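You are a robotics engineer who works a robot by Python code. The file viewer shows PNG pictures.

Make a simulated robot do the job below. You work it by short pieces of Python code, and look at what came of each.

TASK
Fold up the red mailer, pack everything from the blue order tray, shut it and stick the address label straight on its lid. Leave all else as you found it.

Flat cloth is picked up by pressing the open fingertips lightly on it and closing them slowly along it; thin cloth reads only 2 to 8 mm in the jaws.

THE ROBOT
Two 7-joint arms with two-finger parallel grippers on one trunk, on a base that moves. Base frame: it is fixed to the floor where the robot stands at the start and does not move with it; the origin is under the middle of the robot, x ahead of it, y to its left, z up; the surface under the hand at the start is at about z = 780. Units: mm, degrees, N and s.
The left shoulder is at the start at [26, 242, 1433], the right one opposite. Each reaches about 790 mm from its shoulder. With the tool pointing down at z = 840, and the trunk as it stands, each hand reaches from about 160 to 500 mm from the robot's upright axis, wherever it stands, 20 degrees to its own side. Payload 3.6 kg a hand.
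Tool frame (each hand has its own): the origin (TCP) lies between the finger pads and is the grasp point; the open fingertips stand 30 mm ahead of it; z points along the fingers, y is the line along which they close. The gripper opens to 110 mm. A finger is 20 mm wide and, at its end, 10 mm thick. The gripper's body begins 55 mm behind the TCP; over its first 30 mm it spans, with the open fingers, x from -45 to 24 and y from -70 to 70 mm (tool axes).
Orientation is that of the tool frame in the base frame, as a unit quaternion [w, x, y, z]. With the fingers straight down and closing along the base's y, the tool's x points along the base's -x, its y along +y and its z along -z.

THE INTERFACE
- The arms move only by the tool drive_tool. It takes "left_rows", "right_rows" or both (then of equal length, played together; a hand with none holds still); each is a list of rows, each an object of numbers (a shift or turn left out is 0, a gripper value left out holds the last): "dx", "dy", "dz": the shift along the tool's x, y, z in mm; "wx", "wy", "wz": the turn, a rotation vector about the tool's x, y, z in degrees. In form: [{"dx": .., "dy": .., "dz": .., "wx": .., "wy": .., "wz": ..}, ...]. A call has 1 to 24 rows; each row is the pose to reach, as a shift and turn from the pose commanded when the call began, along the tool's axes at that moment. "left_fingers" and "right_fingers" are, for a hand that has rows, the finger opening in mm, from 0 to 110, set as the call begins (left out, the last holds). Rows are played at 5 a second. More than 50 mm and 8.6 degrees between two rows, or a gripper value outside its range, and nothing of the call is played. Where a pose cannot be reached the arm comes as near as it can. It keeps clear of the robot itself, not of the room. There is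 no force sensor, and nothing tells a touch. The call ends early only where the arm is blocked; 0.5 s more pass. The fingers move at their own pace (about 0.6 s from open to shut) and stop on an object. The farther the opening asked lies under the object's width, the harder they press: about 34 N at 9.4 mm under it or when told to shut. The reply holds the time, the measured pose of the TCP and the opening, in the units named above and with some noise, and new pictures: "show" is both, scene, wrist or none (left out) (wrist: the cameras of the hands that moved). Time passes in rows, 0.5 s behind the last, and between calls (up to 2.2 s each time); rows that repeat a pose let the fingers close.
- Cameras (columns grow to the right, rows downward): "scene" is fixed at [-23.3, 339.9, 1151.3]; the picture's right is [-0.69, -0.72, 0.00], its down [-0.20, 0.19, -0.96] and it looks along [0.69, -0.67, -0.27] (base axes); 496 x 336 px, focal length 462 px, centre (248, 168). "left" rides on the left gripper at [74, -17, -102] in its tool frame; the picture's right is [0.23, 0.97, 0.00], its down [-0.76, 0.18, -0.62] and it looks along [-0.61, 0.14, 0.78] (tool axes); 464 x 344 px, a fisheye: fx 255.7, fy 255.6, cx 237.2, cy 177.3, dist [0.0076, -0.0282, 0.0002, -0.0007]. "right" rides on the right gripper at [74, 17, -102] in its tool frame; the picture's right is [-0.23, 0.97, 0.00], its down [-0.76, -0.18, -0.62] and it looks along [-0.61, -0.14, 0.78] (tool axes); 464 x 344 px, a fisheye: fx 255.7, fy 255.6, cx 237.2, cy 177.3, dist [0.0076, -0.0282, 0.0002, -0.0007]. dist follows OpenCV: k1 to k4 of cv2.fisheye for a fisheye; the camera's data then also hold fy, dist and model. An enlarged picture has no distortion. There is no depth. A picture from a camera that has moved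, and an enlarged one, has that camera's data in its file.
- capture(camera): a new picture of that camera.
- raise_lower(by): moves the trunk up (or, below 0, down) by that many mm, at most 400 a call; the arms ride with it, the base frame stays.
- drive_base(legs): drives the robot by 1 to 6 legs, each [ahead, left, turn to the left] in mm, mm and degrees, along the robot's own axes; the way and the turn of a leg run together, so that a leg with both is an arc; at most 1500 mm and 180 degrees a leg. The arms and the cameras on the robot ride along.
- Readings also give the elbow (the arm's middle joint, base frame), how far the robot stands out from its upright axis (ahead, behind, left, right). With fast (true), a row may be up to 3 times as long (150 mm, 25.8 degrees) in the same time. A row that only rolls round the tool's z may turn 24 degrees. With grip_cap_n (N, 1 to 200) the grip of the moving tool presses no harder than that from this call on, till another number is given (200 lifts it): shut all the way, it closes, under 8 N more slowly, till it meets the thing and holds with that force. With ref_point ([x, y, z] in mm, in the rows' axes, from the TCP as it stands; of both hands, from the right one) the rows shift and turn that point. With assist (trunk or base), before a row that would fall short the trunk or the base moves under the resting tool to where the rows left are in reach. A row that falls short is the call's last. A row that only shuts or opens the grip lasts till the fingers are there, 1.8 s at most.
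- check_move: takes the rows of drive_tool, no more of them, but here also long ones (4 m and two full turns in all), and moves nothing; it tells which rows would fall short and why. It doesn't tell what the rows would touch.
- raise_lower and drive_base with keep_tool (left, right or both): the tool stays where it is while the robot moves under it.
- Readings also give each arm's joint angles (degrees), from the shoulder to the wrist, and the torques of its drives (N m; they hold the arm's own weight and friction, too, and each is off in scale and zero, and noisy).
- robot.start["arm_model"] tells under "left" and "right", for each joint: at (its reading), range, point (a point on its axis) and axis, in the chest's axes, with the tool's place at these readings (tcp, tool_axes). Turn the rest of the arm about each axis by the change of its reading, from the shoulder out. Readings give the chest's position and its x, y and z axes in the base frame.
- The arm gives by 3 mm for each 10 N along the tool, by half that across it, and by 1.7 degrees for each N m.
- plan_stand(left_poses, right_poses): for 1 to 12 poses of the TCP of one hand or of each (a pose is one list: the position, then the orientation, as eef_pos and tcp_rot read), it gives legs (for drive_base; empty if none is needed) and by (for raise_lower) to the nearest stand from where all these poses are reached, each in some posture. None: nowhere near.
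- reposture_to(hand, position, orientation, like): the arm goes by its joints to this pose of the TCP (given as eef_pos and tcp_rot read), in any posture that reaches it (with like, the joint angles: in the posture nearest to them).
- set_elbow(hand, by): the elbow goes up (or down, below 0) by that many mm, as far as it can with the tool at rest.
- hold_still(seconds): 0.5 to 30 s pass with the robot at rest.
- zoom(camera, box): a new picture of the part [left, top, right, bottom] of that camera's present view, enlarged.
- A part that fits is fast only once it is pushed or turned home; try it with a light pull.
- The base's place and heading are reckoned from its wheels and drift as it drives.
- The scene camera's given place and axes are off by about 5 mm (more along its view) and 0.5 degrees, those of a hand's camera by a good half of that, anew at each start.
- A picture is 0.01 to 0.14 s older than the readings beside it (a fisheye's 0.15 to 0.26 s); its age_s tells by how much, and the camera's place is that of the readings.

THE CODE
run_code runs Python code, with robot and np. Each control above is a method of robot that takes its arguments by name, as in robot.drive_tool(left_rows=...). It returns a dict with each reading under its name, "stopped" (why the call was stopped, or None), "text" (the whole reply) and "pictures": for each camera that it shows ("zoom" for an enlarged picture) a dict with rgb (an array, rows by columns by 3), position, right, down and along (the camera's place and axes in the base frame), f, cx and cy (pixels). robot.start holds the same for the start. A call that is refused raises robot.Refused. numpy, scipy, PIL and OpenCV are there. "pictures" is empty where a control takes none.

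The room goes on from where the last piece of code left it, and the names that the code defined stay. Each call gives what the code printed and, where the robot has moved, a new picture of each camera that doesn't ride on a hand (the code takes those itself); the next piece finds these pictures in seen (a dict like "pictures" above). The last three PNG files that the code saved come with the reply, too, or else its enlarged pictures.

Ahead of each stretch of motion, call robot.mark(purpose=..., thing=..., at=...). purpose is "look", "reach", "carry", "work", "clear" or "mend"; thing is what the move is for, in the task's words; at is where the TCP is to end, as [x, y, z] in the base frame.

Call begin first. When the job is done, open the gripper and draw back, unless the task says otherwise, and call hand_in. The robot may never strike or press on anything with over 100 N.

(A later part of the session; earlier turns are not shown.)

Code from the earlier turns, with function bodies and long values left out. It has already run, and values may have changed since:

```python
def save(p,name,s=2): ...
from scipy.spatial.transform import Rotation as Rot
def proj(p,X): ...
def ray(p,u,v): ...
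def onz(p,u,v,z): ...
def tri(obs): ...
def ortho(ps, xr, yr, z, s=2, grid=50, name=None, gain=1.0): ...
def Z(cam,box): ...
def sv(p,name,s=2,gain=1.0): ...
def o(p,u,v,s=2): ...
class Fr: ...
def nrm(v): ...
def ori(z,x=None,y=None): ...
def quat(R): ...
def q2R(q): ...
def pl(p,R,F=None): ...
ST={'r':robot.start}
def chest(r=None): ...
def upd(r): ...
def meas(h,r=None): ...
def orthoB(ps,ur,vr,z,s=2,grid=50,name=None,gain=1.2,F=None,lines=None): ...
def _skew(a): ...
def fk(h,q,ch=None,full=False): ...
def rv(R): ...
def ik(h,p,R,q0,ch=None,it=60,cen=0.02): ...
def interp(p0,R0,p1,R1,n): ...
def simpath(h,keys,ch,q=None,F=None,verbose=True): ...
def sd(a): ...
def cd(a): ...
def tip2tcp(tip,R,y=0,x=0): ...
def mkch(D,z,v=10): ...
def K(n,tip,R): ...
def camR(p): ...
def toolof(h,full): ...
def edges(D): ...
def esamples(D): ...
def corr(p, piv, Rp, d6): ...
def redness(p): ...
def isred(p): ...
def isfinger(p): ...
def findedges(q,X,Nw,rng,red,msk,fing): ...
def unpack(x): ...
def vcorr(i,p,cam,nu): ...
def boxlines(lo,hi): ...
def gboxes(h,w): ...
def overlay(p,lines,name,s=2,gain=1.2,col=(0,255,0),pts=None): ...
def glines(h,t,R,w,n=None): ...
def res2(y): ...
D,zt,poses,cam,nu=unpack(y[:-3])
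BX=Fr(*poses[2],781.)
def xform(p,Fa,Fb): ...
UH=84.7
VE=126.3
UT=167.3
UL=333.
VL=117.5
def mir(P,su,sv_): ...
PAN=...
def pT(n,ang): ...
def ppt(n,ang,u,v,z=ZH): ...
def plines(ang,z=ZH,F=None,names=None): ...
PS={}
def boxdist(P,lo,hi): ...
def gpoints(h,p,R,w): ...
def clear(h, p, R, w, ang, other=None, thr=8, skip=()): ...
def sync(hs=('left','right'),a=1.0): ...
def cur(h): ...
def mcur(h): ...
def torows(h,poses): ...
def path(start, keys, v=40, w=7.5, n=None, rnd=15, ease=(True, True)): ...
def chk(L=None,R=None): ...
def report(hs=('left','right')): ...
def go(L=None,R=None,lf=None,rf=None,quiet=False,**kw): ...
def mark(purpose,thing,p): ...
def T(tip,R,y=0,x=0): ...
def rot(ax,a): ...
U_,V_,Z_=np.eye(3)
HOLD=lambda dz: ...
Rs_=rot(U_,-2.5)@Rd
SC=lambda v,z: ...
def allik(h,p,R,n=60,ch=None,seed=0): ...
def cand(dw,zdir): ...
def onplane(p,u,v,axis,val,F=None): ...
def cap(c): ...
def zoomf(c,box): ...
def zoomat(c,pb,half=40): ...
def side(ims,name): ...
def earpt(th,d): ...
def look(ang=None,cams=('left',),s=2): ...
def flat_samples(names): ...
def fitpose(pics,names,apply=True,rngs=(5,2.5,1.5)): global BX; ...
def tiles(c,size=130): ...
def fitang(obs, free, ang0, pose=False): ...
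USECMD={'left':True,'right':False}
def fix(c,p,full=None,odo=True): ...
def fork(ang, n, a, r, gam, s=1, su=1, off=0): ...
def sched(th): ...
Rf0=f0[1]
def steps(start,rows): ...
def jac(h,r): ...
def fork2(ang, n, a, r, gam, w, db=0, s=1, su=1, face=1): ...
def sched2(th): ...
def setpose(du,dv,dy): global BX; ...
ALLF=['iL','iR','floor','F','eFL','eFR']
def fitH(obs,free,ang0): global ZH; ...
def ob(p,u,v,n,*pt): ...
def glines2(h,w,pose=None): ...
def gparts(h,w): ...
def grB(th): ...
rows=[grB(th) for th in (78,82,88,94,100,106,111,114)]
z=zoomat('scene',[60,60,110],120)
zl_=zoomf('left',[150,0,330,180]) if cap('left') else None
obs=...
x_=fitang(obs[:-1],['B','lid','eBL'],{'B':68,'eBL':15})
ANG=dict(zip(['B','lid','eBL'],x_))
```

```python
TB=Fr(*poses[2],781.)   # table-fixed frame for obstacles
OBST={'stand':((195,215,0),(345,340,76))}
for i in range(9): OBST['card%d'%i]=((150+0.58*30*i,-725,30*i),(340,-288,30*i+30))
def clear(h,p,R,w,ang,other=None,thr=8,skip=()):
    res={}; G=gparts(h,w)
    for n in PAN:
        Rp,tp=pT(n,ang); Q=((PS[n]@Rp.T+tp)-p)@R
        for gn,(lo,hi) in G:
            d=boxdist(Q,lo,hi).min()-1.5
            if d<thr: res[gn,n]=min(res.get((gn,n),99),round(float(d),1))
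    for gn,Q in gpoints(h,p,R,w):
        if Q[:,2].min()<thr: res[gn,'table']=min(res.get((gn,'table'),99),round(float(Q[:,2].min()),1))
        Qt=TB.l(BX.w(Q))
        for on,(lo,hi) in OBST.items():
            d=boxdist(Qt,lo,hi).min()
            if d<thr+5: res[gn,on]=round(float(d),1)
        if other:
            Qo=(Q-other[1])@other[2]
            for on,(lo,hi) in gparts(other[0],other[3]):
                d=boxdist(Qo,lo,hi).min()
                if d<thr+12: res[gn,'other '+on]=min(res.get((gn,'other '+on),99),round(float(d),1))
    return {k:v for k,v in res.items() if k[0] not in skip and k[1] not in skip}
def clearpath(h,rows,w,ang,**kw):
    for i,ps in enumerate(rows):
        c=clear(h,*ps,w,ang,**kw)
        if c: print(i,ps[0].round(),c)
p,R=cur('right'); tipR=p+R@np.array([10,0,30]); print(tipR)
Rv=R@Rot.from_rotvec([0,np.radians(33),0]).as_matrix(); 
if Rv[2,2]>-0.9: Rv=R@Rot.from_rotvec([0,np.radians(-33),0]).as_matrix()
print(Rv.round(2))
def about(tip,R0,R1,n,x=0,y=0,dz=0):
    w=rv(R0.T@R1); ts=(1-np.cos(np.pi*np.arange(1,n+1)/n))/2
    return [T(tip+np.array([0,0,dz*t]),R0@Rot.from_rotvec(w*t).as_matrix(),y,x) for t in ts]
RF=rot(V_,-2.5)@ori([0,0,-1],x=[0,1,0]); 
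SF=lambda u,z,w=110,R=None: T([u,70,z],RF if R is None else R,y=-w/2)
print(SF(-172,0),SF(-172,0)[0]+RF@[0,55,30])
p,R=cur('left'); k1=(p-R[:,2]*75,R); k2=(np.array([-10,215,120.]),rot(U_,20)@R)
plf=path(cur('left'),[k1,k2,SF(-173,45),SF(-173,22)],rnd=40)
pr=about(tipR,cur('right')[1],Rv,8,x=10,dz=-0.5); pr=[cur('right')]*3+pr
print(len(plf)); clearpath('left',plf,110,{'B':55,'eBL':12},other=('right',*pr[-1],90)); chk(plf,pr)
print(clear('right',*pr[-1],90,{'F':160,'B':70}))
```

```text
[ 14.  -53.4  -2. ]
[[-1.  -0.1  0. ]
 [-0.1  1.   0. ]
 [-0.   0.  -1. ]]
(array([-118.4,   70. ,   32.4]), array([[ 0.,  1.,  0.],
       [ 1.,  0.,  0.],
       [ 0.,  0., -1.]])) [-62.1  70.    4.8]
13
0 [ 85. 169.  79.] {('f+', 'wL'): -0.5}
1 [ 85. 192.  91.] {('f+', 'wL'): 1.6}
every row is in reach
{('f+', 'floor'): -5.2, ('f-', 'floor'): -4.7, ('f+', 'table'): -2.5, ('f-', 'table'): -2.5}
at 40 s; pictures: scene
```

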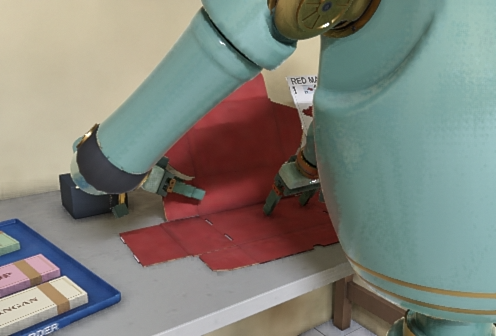

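```python
p,R=cur('left'); k1=(p+np.array([0,85,3]),R); k2=(np.array([-10,225,110.]),rot(U_,20)@R)
plf=path(cur('left'),[k1,k2,SF(-173,45),SF(-173,22)],rnd=40)
clearpath('left',plf,110,{'B':55,'eBL':12},other=('right',*pr[-1],90)); r=chk(plf,pr)
if 'every row is in reach' in r['text']:
    mark('reach','red mailer',SF(-170,0)[0])
    go(plf,pr,lf=110,grip_cap_n=200)
    fitpose(tiles('left'),ALLF,False); fitpose(tiles('scene'),ALLF,False)
    z=zoomat('scene',[60,60,110],120); overlay(z,plines({'B':60},3),'z1.png',2,1.3); look({'B':60},('left','right'))
```

```text
0 [ 85. 170.  74.] {('f+', 'wL'): 4.9}
every row is in reach
t 43.2 ["left joints allow a turn about the tool's z of: [200.0, -140.0]", "right joints allow a turn about the tool's z of: [70.0, -270.0]"]
left tcp [-120.5   71.4   53.3] err [-1.1  1.4 -1.1] rot [-0.   0.  -0.4] w 110.0 q [52, 28, -83, 121, 87, -119, 33] elb [-185.  351.  229.] tau [10.68, -0.23, 4.79, 4.39, 0.01, 0.11, -0.05]
right tcp [ 22.8 -51.7  31.2] err [-0.1  0.9  3.4] rot [-0.1 -0.1  0.3] w 89.5 q [51, 17, -67, 91, 83, -115, 100] elb [-117. -312.  216.] tau [11.27, 0.91, 2.94, 1.74, -0.68, -0.44, 0.11]
n [19, 15, 11, 10, 29, 17] med 0.1 shift [1. 0.] dyaw 0.34
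n [12, 42, 11, 51, 11, 27] med 0.19 shift [1.  0.5] dyaw -0.01
at 43 s; pictures: scene, z1.png, w.png
```

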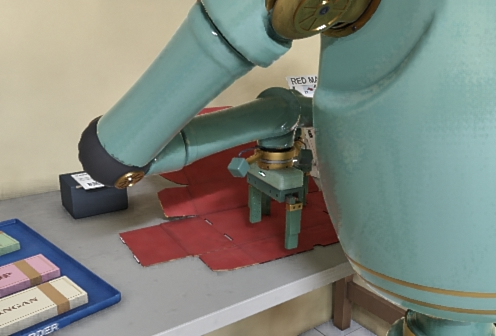

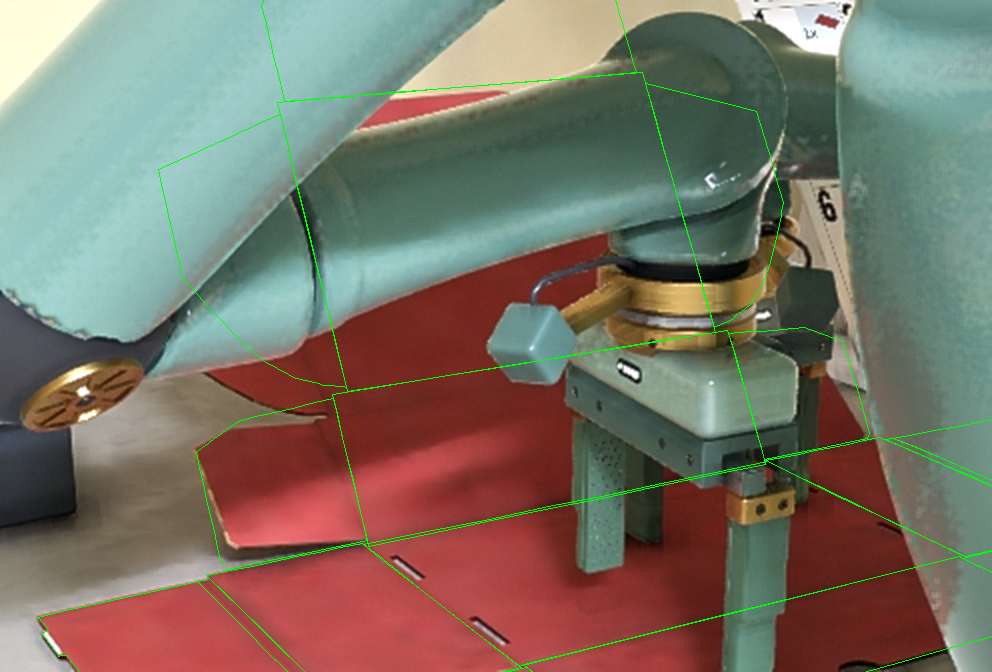

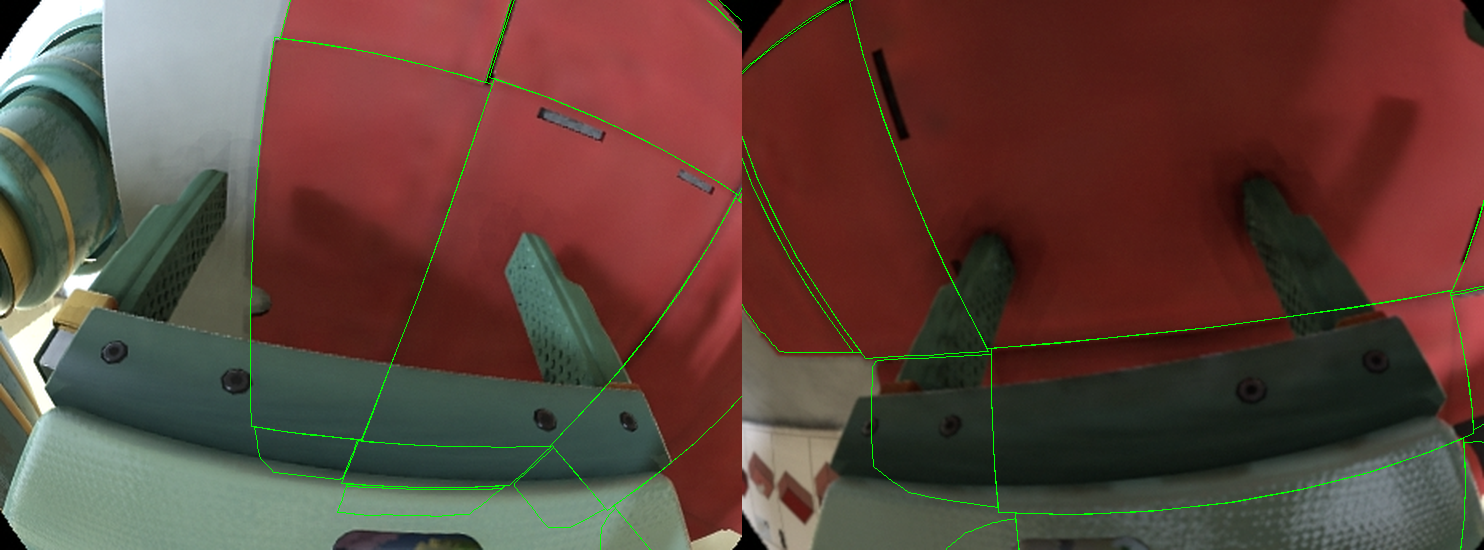

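```python
setpose(1.0,0.3,0.1)
zs_=zoomat('scene',[130,150,35],45); overlay(zs_,[],'z2.png',2,1.6)
obs=[ob(z,327,416,'lid',170,VL,3),ob(z,195,453,'eBL',149.2,205.6,3),ob(z,230,542,'eBL',91.5,205.6,3),ob(z,505,92,'flap',407,-100,3)]
x_=fitang(obs,['B','lid','eBL'],{'B':45,'eBL':15}); ANG=dict(zip(['B','lid','eBL'],x_)); overlay(z,plines(ANG,3),'z1.png',2,1.3)
```

```text
{'B': 35.7, 'lid': -0.4, 'eBL': 13.4} res [0.1 1.5 0.8 1.6]
at 43 s; pictures: z2.png, z1.png
```

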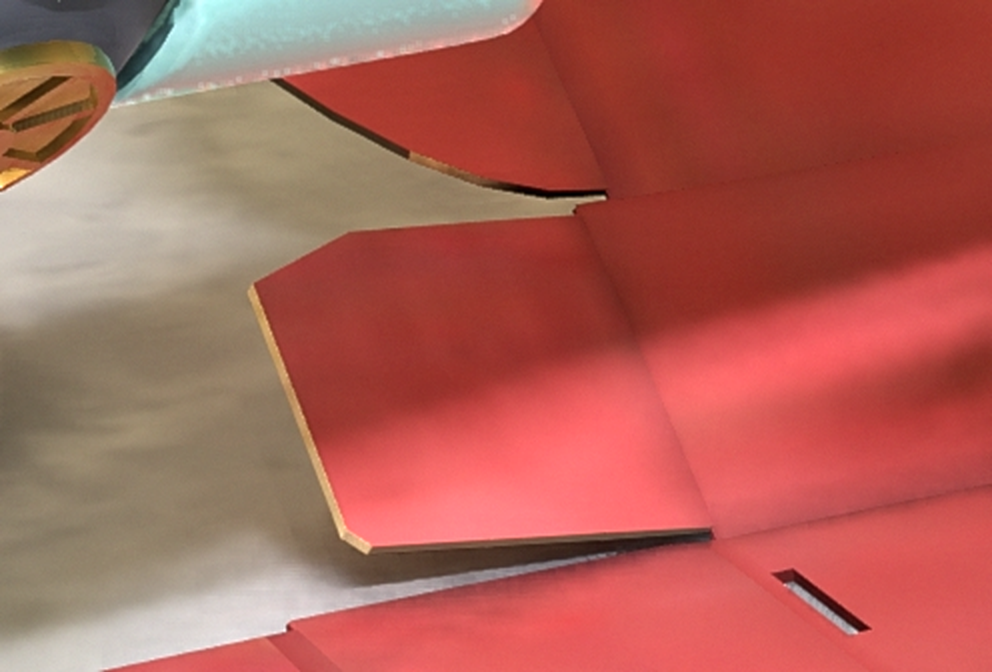

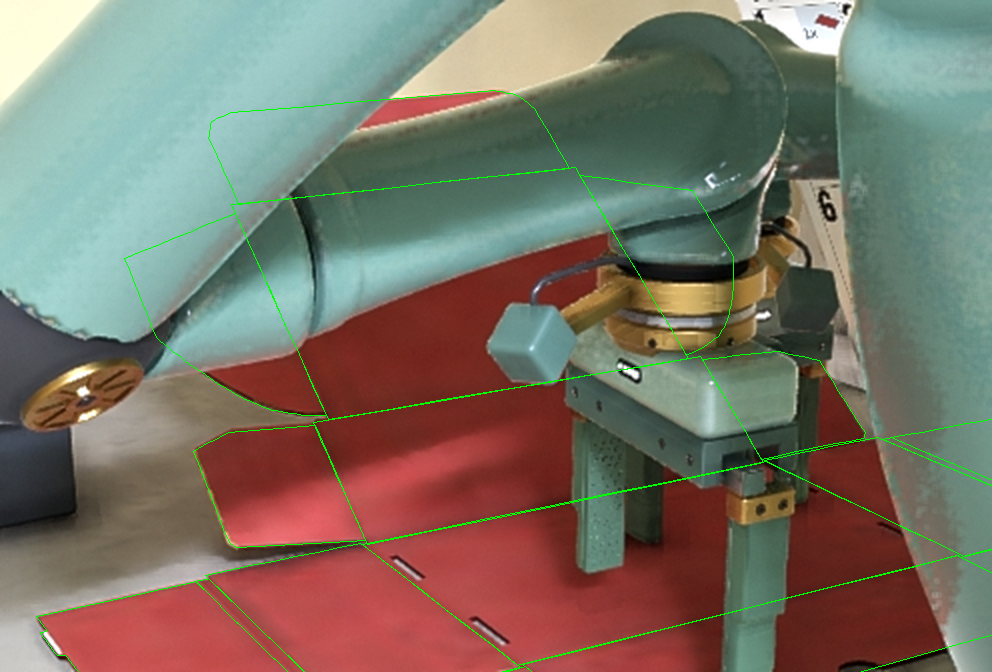

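```python
def fpt(th,d): return (-UH-(82.6-d)*cd(th),0.3+(82.6-d)*sd(th)-1.5*cd(th))
rows=[SF(-172,12),SF(-171,3),SF(-170,-1.2),SF(-168,-1.9),SF(-165.5,-1.8),SF(-163.8,-1.7)]+[SF(*fpt(th,3.5+th/40)) for th in (1,3.5,7,12,17,22,26,28)]
r=chk(rows)
if 'every row is in reach' in r['text']:
    mark('work','red mailer',rows[-1][0])
    go(rows)
    overlay(zoomat('scene',[-130,90,30],55),plines({'F':28,'B':36},3),'z1.png',2,1.3); look({'F':28,'B':36})
```

```text
every row is in reach
t 46.3 ["left joints allow a turn about the tool's z of: [200.0, -140.0]"]
left tcp [-100.6   69.6   68. ] err [-0.4 -0.4 -0.2] rot [ 0.1 -0.  -0.1] w 110.0 q [55, 27, -81, 119, 90, -120, 32] elb [-176.  354.  238.] tau [11.73, -0.4, 4.62, 4.16, -0.04, -0.03, 0.01]
right tcp [ 21.4 -52.3  33.1] err [-0.4  0.7  5.3] rot [0.  0.1 0. ] w 90.0 q [51, 17, -67, 91, 83, -115, 100] elb [-114. -312.  216.] tau [10.33, 0.72, 2.69, 2.13, -0.17, -0.12, 0.0]
at 46 s; pictures: scene, z1.png, w.png
```

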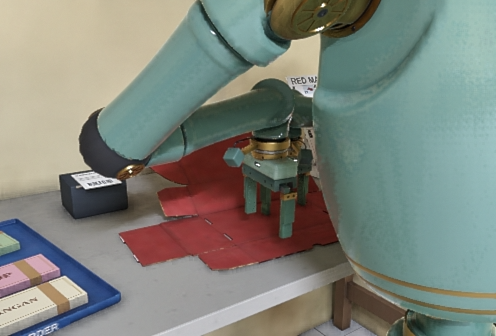

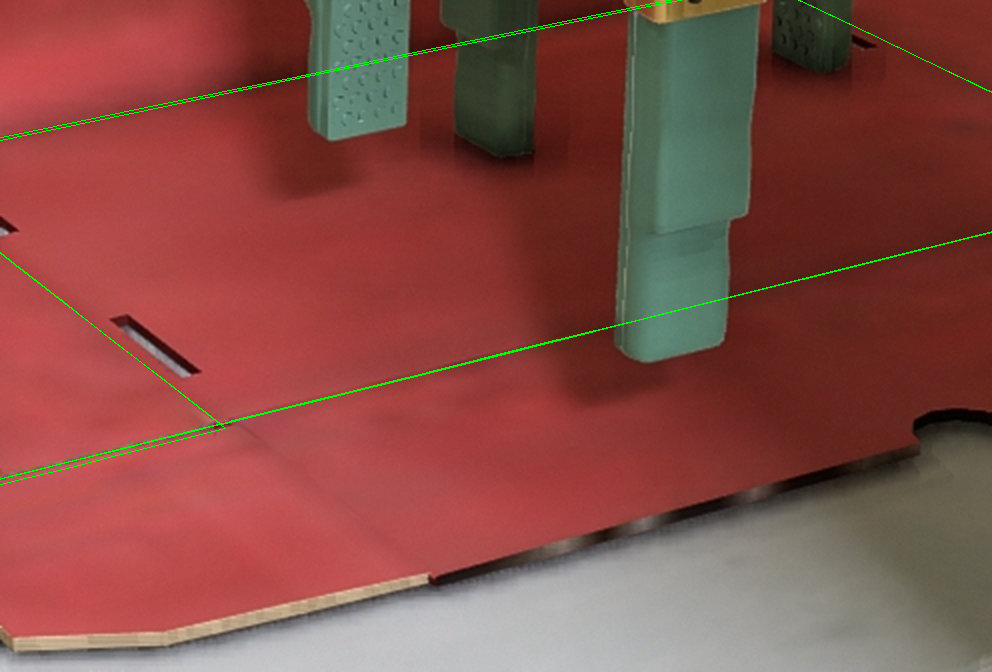

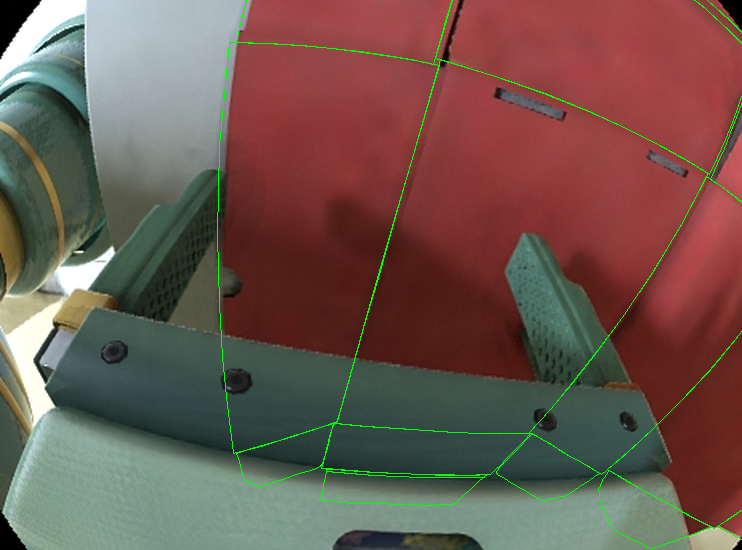

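```python
fitpose(tiles('left'),ALLF,False); fitpose(tiles('scene'),ALLF,True)
zs2_=zoomat('scene',[130,150,35],45); overlay(zs2_,plines(ANG,3),'z1.png',2,1.6)
overlay(zoomat('left',[-167,100,3],70),plines(ANG,3),'z2.png',2,1.3)
```

```text
n [22, 12, 8, 12, 27, 11] med 0.12 shift [ 1.2 -0. ] dyaw -0.36
n [13, 42, 11, 51, 7, 27] med 0.22 shift [3.2 0. ] dyaw 0.02
at 46 s; pictures: z1.png, z2.png
```

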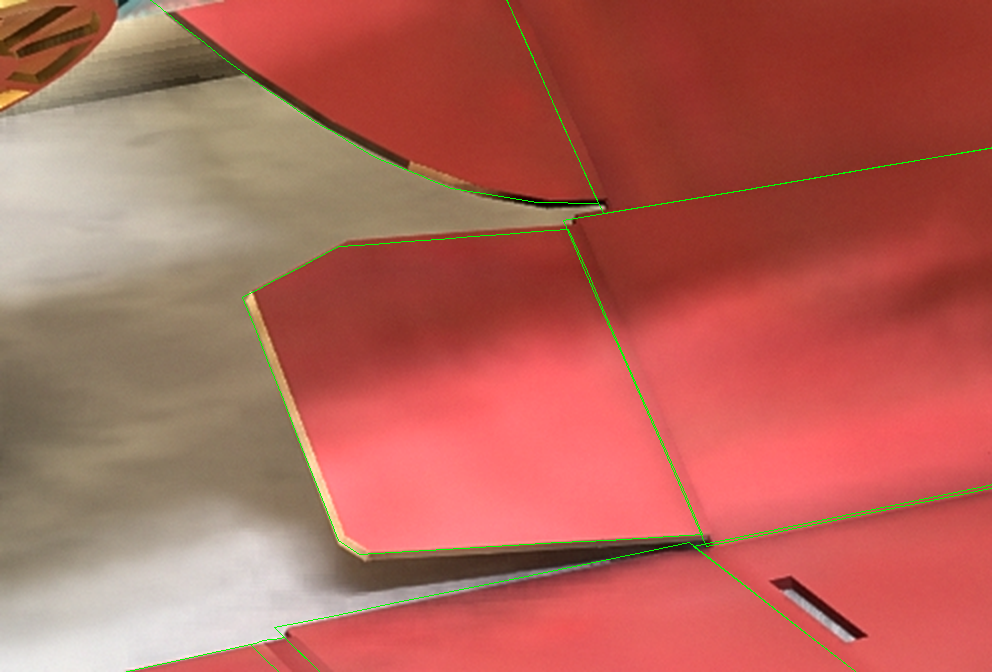

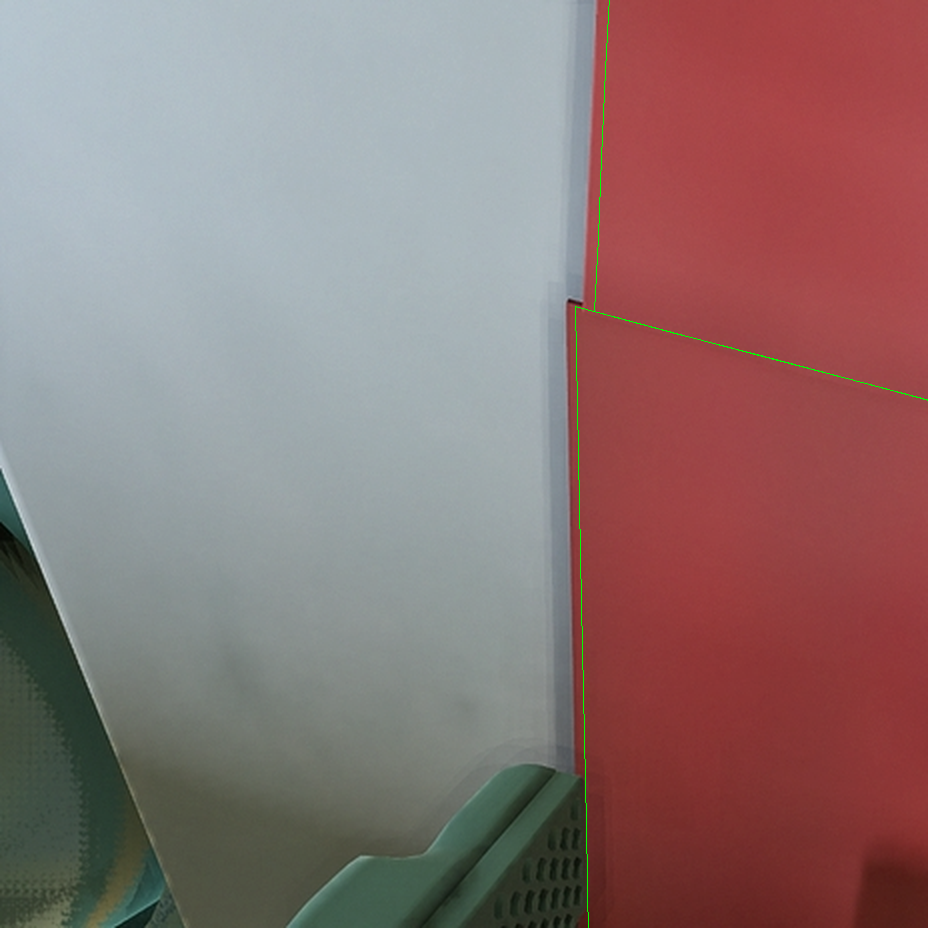

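```python
setpose(-2.0,0,-0.38)
SE=lambda v,z: T([-121,v,z],Rs_,y=55)
plf=path(cur('left'),[SE(211,35),SE(210.5,8)],rnd=20,w=8)
clearpath('left',plf,110,ANG,other=('right',*cur('right'),90),thr=5); r=chk(plf)
if 'every row is in reach' in r['text']:
    mark('mend','red mailer',SE(206,0)[0])
    go(plf)
    fitpose(tiles('left'),ALLF,False)
    overlay(zoomat('left',[-121,200,3],60),plines(ANG,3),'z2.png',2,1.3)
```

```text
every row is in reach
t 49.5 ["left joints allow a turn about the tool's z of: [270.0, -70.0]"]
left tcp [-122.9  156.7   40.9] err [-1.9 -0.2  0.5] rot [-0.2  0.   0.1] w 110.0 q [46, 44, -75, 124, 84, -107, 103] elb [-247.  426.  244.] tau [9.63, 2.65, 4.52, 4.42, -0.05, 0.11, -0.08]
right tcp [ 20.5 -52.2  33.1] err [-0.4  0.6  5.3] rot [0.  0.1 0. ] w 90.0 q [51, 17, -67, 91, 83, -115, 100] elb [-113. -310.  216.] tau [10.07, 0.73, 2.74, 2.22, -0.34, -0.01, -0.03]
n [29, 15, 9, 14, 12, 5] med 0.16 shift [ 1.4 -0.1] dyaw 0.02
at 50 s; pictures: scene, z2.png
```

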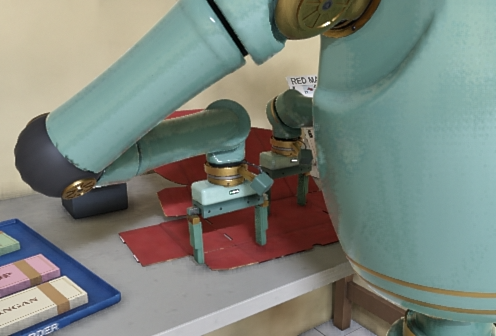

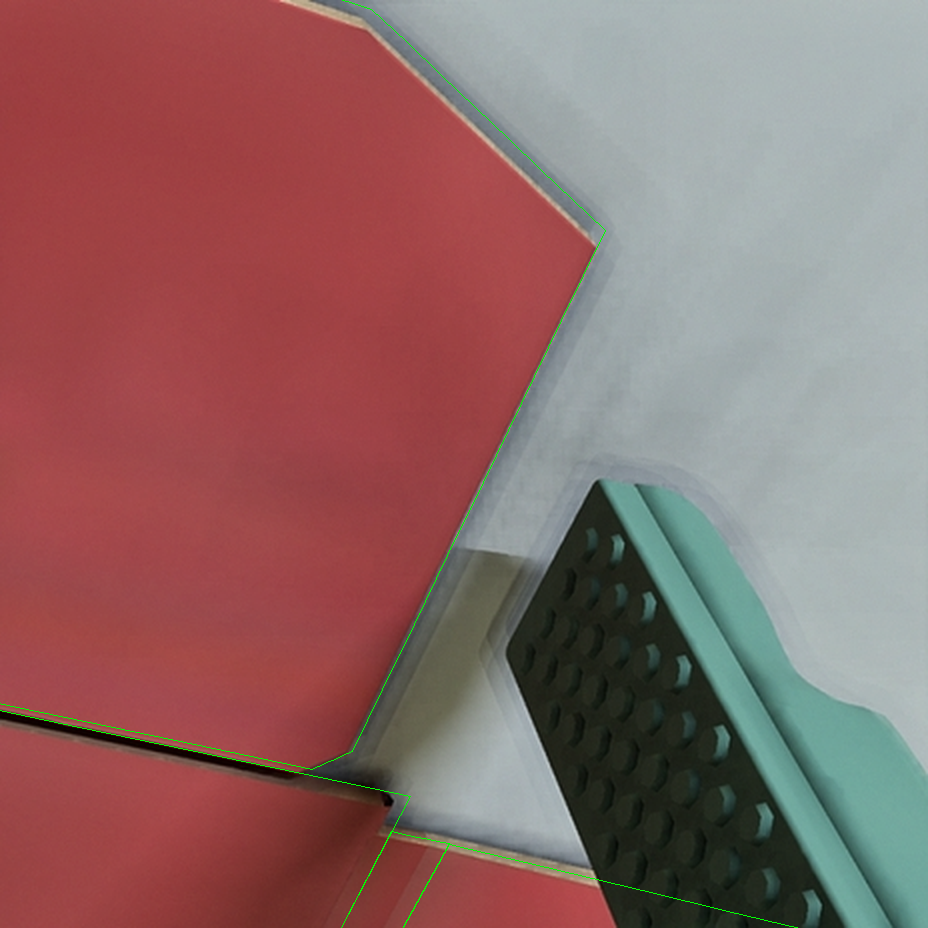

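```python
rows=[SE(209,2),SE(208,-1.5),SE(205.5,-1.8),SE(203.0,-1.7),SE(202.8,-1.5)]+[SE(*earpt(th,2.6+th/30)) for th in (5,14,24,33,38)]
mark('work','red mailer',rows[-1][0])
go(rows)
z=zoomat('scene',[-121,180,25],45); overlay(z,plines({'eFL':38},3,names=['eFL','F']),'z1.png',2,1.3); look({'eFL':38,'B':36})
```

```text
t 52.0 ["left joints allow a turn about the tool's z of: [280.0, -60.0]"]
left tcp [-121.4  134.4   77.4] err [-0.4  2.4 -0.5] rot [ 0.5 -0.   0.1] w 110.0 q [53, 40, -77, 127, 92, -115, 114] elb [-215.  415.  258.] tau [10.5, -1.47, 4.76, 4.29, 0.06, 0.97, -0.09]
right tcp [ 21.6 -53.2  32.6] err [ 0.7 -0.4  4.8] rot [ 0.1 -0.2  0.4] w 89.9 q [51, 18, -67, 91, 83, -115, 100] elb [-113. -310.  216.] tau [9.78, -0.26, 2.7, 2.72, 0.11, 0.41, 0.12]
at 52 s; pictures: scene, z1.png, w.png
```

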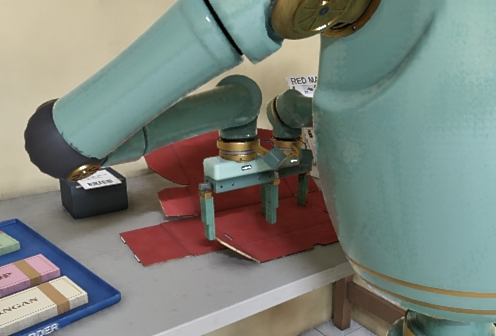

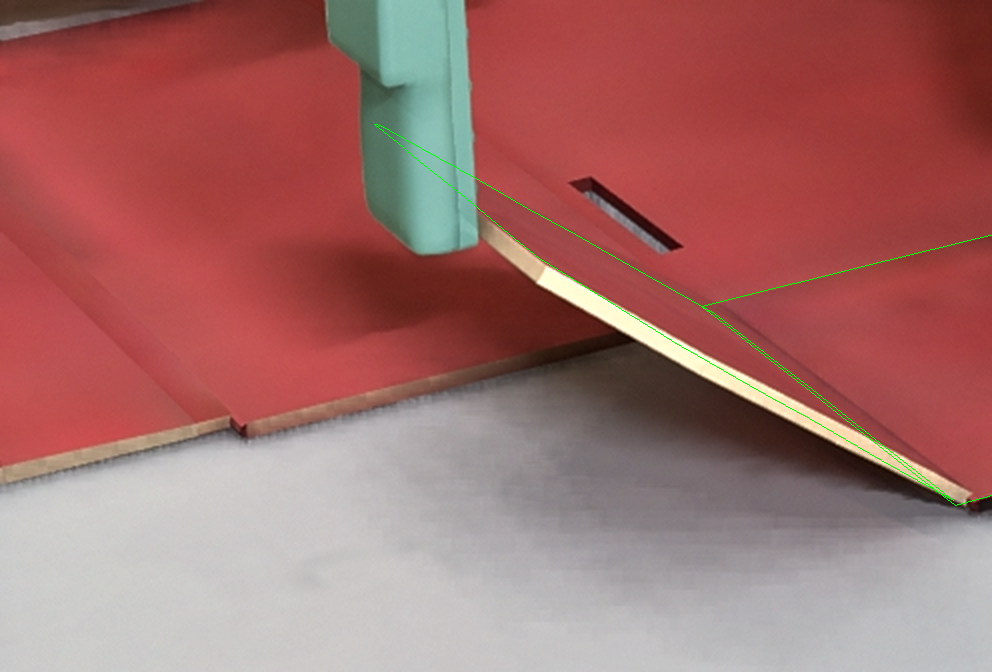

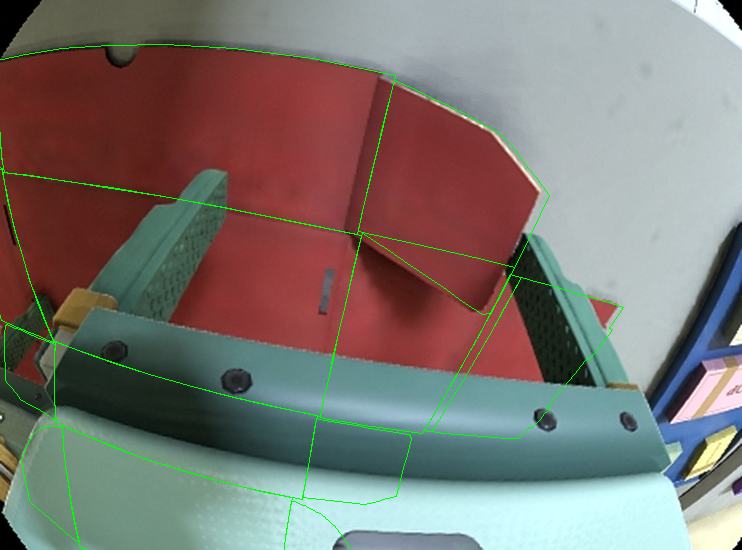

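```python
def schedF(th,a=22,r=48,g=45):
    be=np.interp(th,[0,10,80,180],[52,52,0,0]); ang={'F':th,'eFL':be,'B':36,'eBL':13}
    return ang,fork(ang,'eFL',a,r,g,su=-1,off=0.8)
hold=('right',*mcur('right'),90)
q=np.array(ST['r']['left_joint angles']); seq=[]
pre=fork({'eFL':45},'eFL',92,50,15,su=-1)
for ps in path(cur('left'),[pre,schedF(0)[1]]): q,e,ea,P=ik('left',BX.w(ps[0]),BX.R@ps[1],q,it=100)
for th in (0,10,20,40,60,80,100,120,130,140,145):
    ang,ps=schedF(th); q,e,ea,P=ik('left',BX.w(ps[0]),BX.R@ps[1],q,it=150); seq.append(ps)
    print(th,ps[0].round(),round(e,1),q.round(),BX.l(P[3]).round(),BX.l(P[5]).round(),{k:v for k,v in clear('left',*ps,3,ang,other=hold,thr=10).items() if k[1]!='eFL'},clear('right',*hold[1:],ang,skip=('table','floor')))
r=robot.check_move(left_rows=torows('left',[pre]+seq)); print(r['text'])
```

```text
0 [-154.  153.   36.] 0.0 [-18.  50. -37. 131.  -7. -32.  95.] [-477.  438.  226.] [-288.  236.  141.] {('f+', 'table'): 6.2} {}
10 [-147.  153.   47.] 0.0 [ -7.  55. -43. 135.  15. -45.  96.] [-436.  458.  235.] [-261.  236.  175.] {} {}
20 [-139.  157.   54.] 0.0 [  0.  59. -44. 134.  34. -45.  97.] [-410.  473.  251.] [-233.  253.  188.] {} {}
40 [-124.  164.   62.] 0.0 [ 13.  63. -48. 129.  67. -44.  98.] [-375.  487.  270.] [-184.  281.  200.] {} {}
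60 [-110.  168.   67.] 0.0 [ 20.  62. -49. 123.  90. -49. 107.] [-356.  486.  271.] [-147.  298.  201.] {} {}
80 [-97. 170.  70.] 0.0 [ 26.  60. -51. 118. 101. -54. 127.] [-338.  482.  269.] [-120.  304.  202.] {} {}
100 [-73. 170.  70.] 0.0 [ 42.  54. -61. 104. 121. -73. 138.] [-281.  465.  268.] [-49. 304. 202.] {} {}
120 [-50. 170.  61.] 0.0 [ 54.  45. -72.  85. 142. -89. 147.] [-225.  434.  270.] [ 17. 304. 178.] {} {}
130 [-40. 170.  55.] 0.0 [  54.   38.  -69.   73.  149. -103.  155.] [-206.  407.  256.] [ 46. 304. 157.] {} {}
140 [-32. 170.  46.] 0.1 [  54.   31.  -67.   59.  157. -117.  163.] [-187.  373.  244.] [ 71. 304. 132.] {} {}
145 [-28. 170.  41.] 0.0 [  54.   27.  -66.   50.  161. -125.  168.] [-176.  353.  240.] [ 82. 304. 118.] {('rail', 'oL'): 8.7, ('rail', 'sL'): 5.4, ('rail', 'iL'): 4.5, ('rail', 'table'): 6.7} {}
every row is in reach
at 52 s; pictures: scene
```

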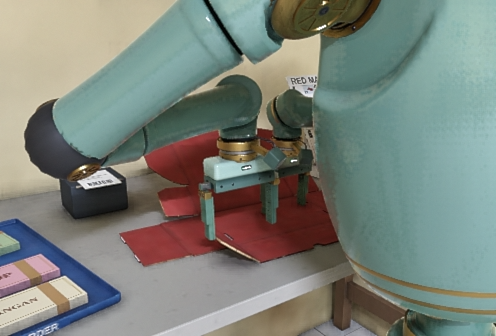

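```python
p,R=cur('left'); k1=(p+np.array([0,14,4]),R)
pre=fork({'eFL':45},'eFL',104,52,15,su=-1,off=-16)
rows=path(cur('left'),[k1,pre],rnd=8,w=8,v=25)
go(rows[:2],quiet=True); mark('reach','red mailer',schedF(0)[1][0]); 
clearpath('left',rows[2:],44,{'eFL':38},thr=4)
z=zoomat('scene',[-121,180,25],45); overlay(z,plines({'eFL':38},3,names=['eFL','F']),'z1.png',2,1.3); report()
```

```text
0 [-126.  165.   82.] {('f+', 'eFL'): -4.3}
1 [-130.  178.   83.] {('f+', 'eFL'): 0.5}
left tcp [-122.5  149.9   81.5] err [ 0.1 -1.9 -0.5] rot [ 0.1  0.2 -0.4] w 110.0 q [50, 46, -73, 130, 90, -110, 107] elb [-236.  433.  262.] tau [10.07, 1.56, 4.65, 3.46, 0.01, 0.02, 0.04]
right tcp [ 21.6 -53.3  32.6] err [ 0.7 -0.5  4.8] rot [ 0.1 -0.2  0.4] w 89.9 q [51, 17, -67, 91, 83, -115, 100] elb [-113. -310.  216.] tau [10.49, 0.25, 2.2, 2.41, -0.04, -0.09, 0.19]
at 53 s; pictures: scene, z1.png
```

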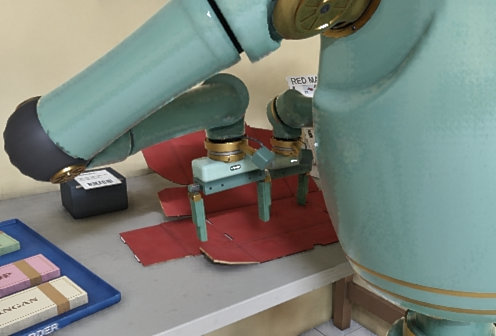

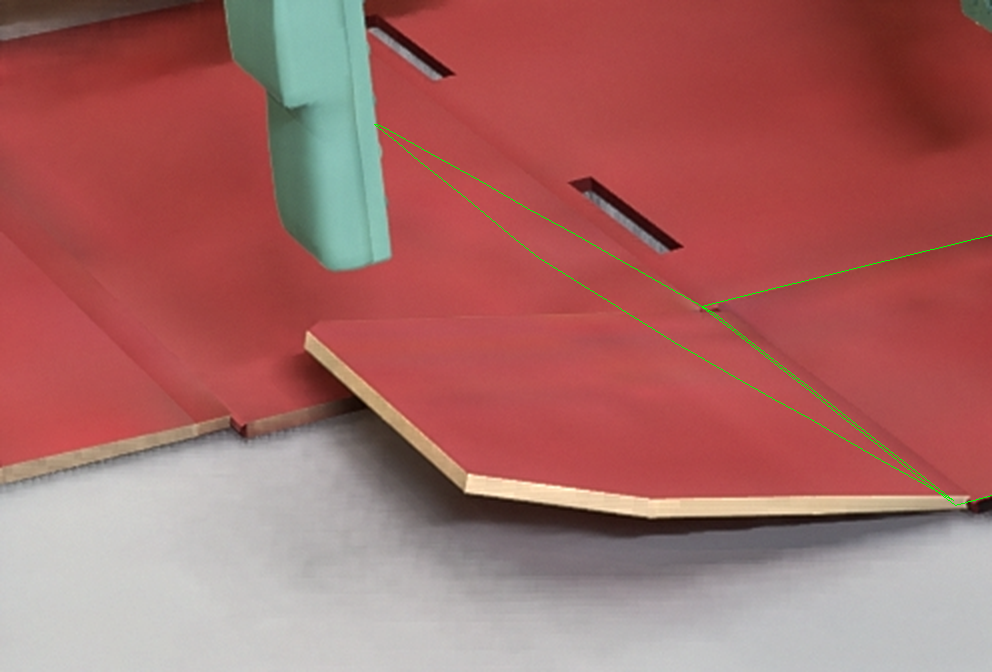

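```python
ALLF=['iL','iR','floor','F','eFR']
fitpose(tiles('left'),ALLF,False); fitpose(tiles('scene'),ALLF,False)
x_=fitang([ob(z,467,474,'eFL',-149.2,205.4,3),ob(z,306,332,'eFL',-91.5,205.4,3),ob(z,651,499,'eFL',-161.4,180,3),ob(z,976,501,'F',-UT,VE,3),ob(z,247,425,'oL',-86.7,213.2,3),ob(z,569,183,'floor',-27.5,124.1,3),ob(z,683,246,'floor',-61.8,119.6,3)],['eFL'],{'eFL':12},pose=True)
```

```text
n [43, 2, 17, 12, 1, 1, 4] med 0.12 shift [1.4 0.7] dyaw 0.8
n [12, 38, 10, 29, 8, 23] med 0.17 shift [ 0.7 -1.1] dyaw 0.46
{'eFL': 11.9, 'du': 1.1, 'dv': -1.7, 'dyaw': 0.5} res [0.3 0.3 0.6 0.5 0.9 0.5 0.3]
at 53 s; pictures: 346_zoom.png, 347_zoom.png, 348_zoom.png
```

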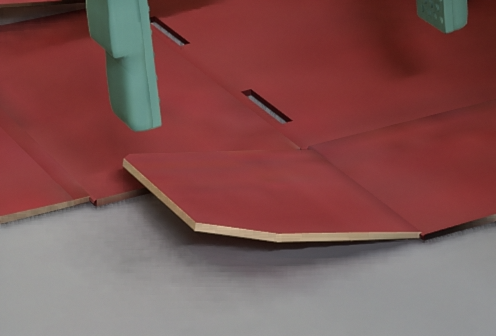

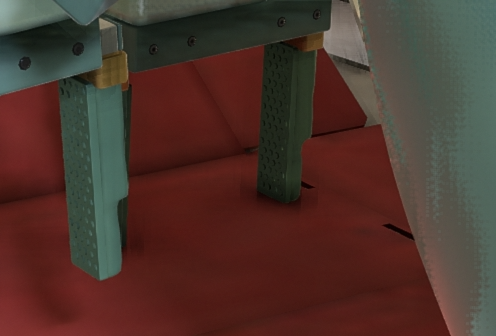

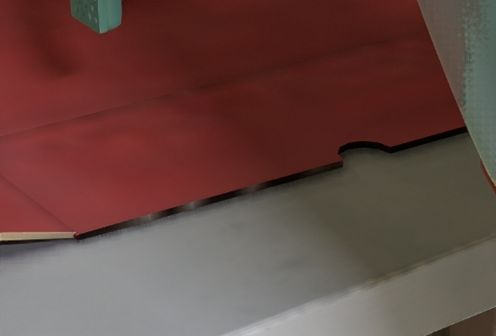

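```python
setpose(1.0,-0.6,0.55)
Re0=fork({'eFL':45},'eFL',60,45,3,su=-1)[1]
kA0=T([-124,224,32],Re0,y=13); kA=T([-124,213,10.3],Rf0*0+Re0,y=13); kB=T([-124,194,10.8],Re0,y=13)
kC=fork({'eFL':48},'eFL',58,44,8,su=-1)
kD=schedF(0)[1]
p1=path(cur('left'),[kA0,kA],rnd=14,ease=(True,False),v=22,w=8); p2=path(kA,[kB,kC],v=12,rnd=8,ease=(False,False)); p3=path(kC,[kD],v=12,w=7,ease=(False,True))
clearpath('left',p1,26,{'eFL':12},thr=4); clearpath('left',p3,26,{'eFL':42},thr=3)
print(len(p1+p2+p3),steps(cur('left'),p1+p2+p3))
r=chk(p1+p2+p3)
if 'every row is in reach' in r['text']:
    mark('reach','red mailer',kD[0])
    go(p1+p2+p3,lf=26)
    z=zoomat('scene',[-121,160,35],55); overlay(z,plines({'eFL':42},3,names=['eFL','F']),'z1.png',2,1.3); look({'eFL':42,'B':36})
```

```text
6 [-126.  225.   41.] {('f+', 'table'): 2.9}
1 [-140.  175.   56.] {('f+', 'eFL'): 2.6}
2 [-143.  169.   51.] {('f+', 'eFL'): 1.7}
3 [-147.  164.   46.] {('f+', 'eFL'): 0.6}
4 [-150.  159.   41.] {('f+', 'eFL'): 0.6}
5 [-153.  155.   37.] {('f+', 'eFL'): 0.9, ('f+', 'table'): 0.5}
6 [-154.  153.   36.] {('f+', 'eFL'): 0.9, ('f+', 'table'): -0.9}
19 (np.float64(21.455786973867983), np.float64(7.824718075510194))
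every row is in reach
t 56.8 ["left joints allow a turn about the tool's z of: [350.0, -170.0]"]
left tcp [-154.6  152.8   35.1] err [-0.7 -0.1 -0.5] rot [-0.2  0.1 -0.5] w 26.0 q [-23, 45, -30, 130, 3, -30, 81] elb [-494.  422.  219.] tau [0.29, 3.25, 1.83, 6.52, -0.21, 0.8, -0.02]
right tcp [ 20.1 -53.   32.6] err [ 0.7 -0.6  4.8] rot [ 0.1 -0.2  0.4] w 89.5 q [51, 17, -67, 91, 83, -115, 100] elb [-117. -308.  216.] tau [9.83, -0.32, 2.34, 2.38, 0.0, 0.25, 0.12]
at 57 s; pictures: scene, z1.png, w.png
```

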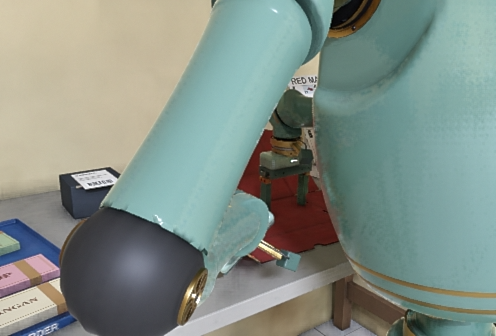

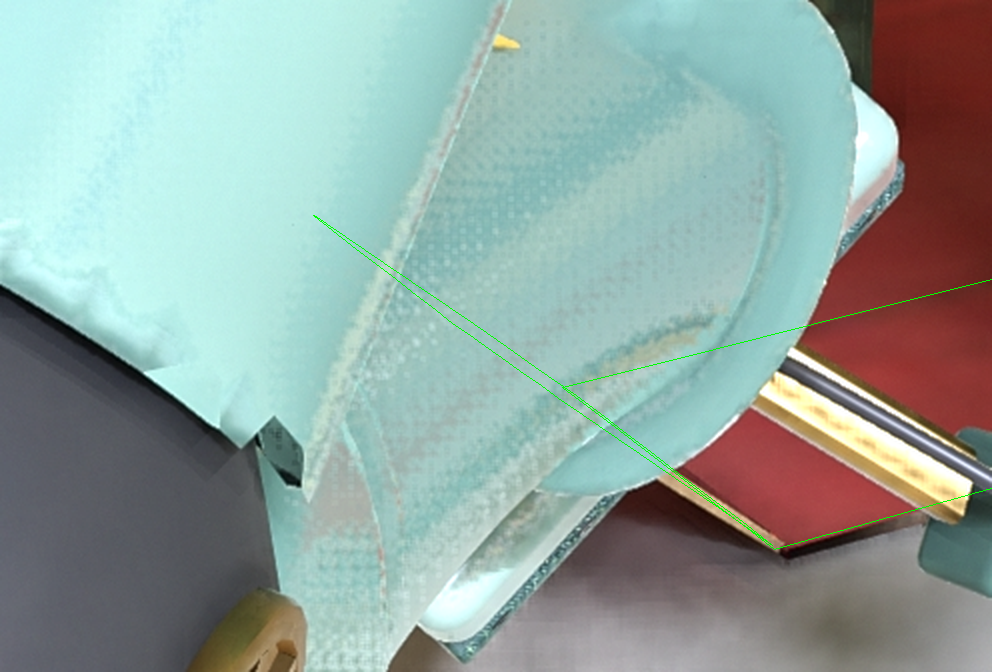

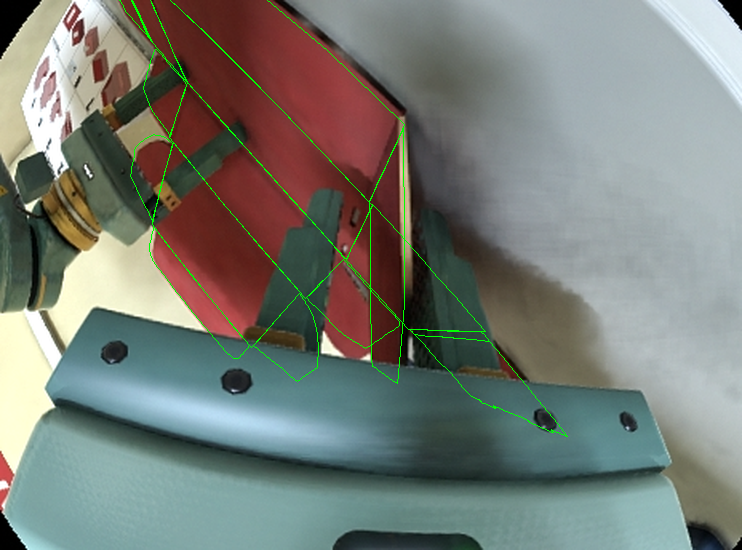

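```python
mark('work','red mailer',schedF(116)[1][0])
go([kD],lf=0,grip_cap_n=30)
rows=[schedF(th)[1] for th in (2,6,11,17,23,29,35,41,47,53,59,65,71,77,83,88,90)]
print(steps(cur('left'),rows))
go(rows)
USECMD['left']=False
z=zoomat('scene',[-60,120,50],80); overlay(z,plines(schedF(90)[0],3),'z1.png',2,1.3); look(schedF(90)[0],('left','right'))
```

```text
t 57.8 ["left joints allow a turn about the tool's z of: [350.0, -170.0]"]
left tcp [-152.8  151.8   36.6] err [ 1.2 -1.1  1. ] rot [-0.5 -0.1 -0.2] w 2.2 q [-23, 45, -30, 130, 3, -30, 80] elb [-498.  420.  215.] tau [0.28, 4.71, 2.0, 4.43, -0.37, -0.05, -0.16]
right tcp [ 20.1 -52.7  32.6] err [ 0.7 -0.3  4.8] rot [ 0.1 -0.2  0.3] w 89.5 q [51, 17, -67, 91, 83, -115, 100] elb [-117. -308.  216.] tau [9.86, 0.32, 2.54, 2.62, 0.02, 0.06, 0.11]
(np.float64(6.597552765842679), np.float64(7.473149443086615))
t 61.5 ["left joints allow a turn about the tool's z of: [320.0, -40.0]"]
left tcp [-85.3 169.4  69.8] err [-0.6 -0.1 -0.9] rot [-0.8 -0.1 -0.4] w 2.1 q [26, 54, -45, 112, 111, -70, 134] elb [-322.  467.  247.] tau [9.81, 4.48, 4.97, 4.19, 0.66, 0.58, 0.18]
right tcp [ 20.3 -52.3  32.9] err [0.9 0.1 5.1] rot [ 0.3 -0.1 -0.1] w 89.7 q [51, 18, -66, 91, 83, -115, 100] elb [-117. -308.  216.] tau [9.75, 0.69, 2.1, 2.69, 0.08, -0.15, -0.14]
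at 62 s; pictures: scene, z1.png, w.png
```

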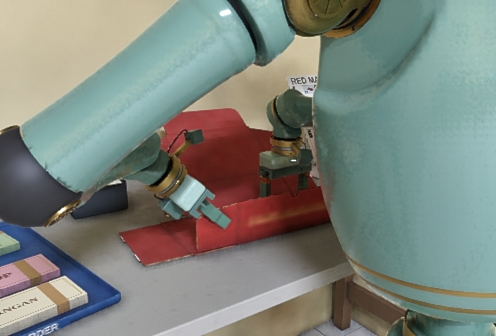

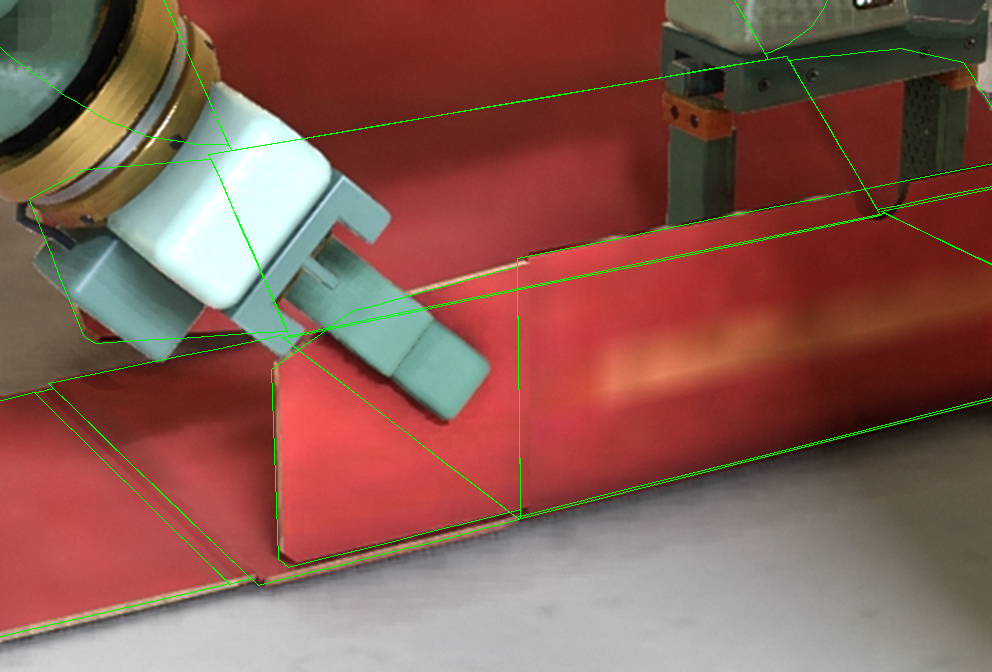

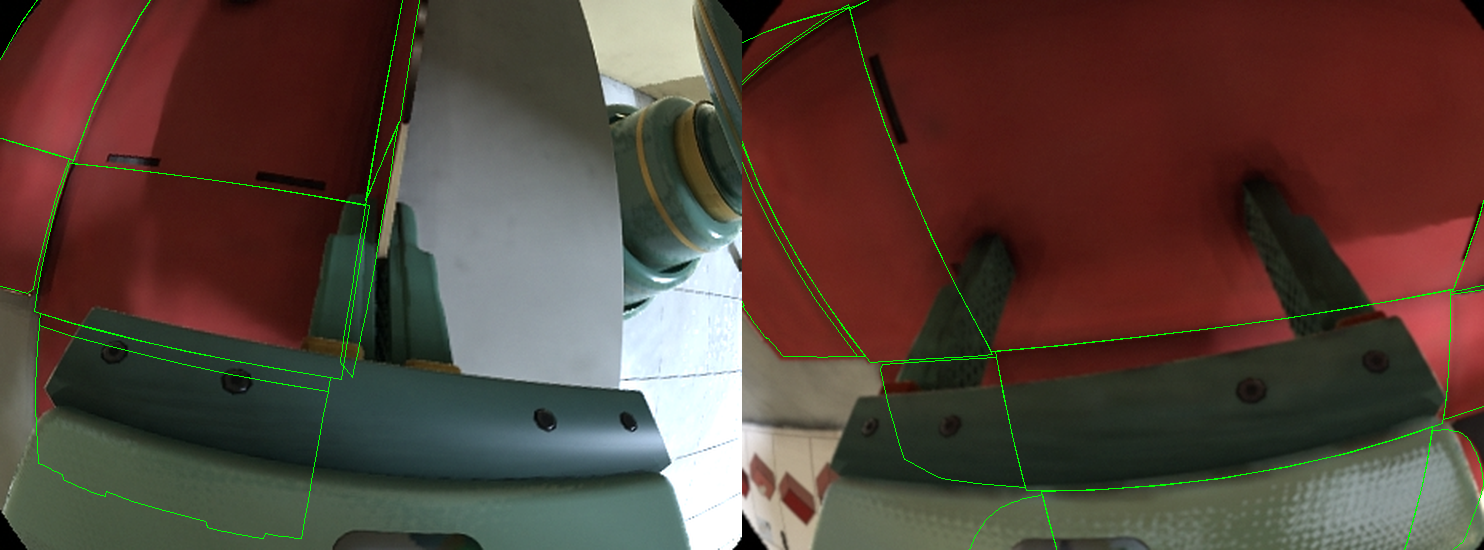

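```python
rows=[schedF(th)[1] for th in (93,99,106,113,120,127,133,138,141)]
r=chk(rows)
if 'every row is in reach' in r['text']:
    go(rows)
    z=zoomat('scene',[-60,120,50],80); overlay(z,plines(schedF(141)[0],3),'z1.png',2,1.3); look(schedF(141)[0],('left','right'))
```

```text
every row is in reach
t 63.6 ["left joints allow a turn about the tool's z of: [360.0, -10.0]"]
left tcp [-31.9 171.4  47.1] err [-1.   1.9  2. ] rot [-0.1 -1.8  0.4] w 2.5 q [54, 32, -67, 60, 157, -115, 162] elb [-189.  378.  248.] tau [14.43, -0.22, 3.85, 2.44, 0.79, 0.78, 0.41]
right tcp [ 20.8 -52.   31.7] err [1.4 0.4 3.9] rot [ 0.1 -0.3 -0.4] w 89.7 q [51, 17, -66, 91, 82, -115, 101] elb [-119. -312.  217.] tau [8.48, -1.08, 0.94, 2.6, 0.7, 0.09, -0.16]
at 64 s; pictures: scene, z1.png, w.png
```

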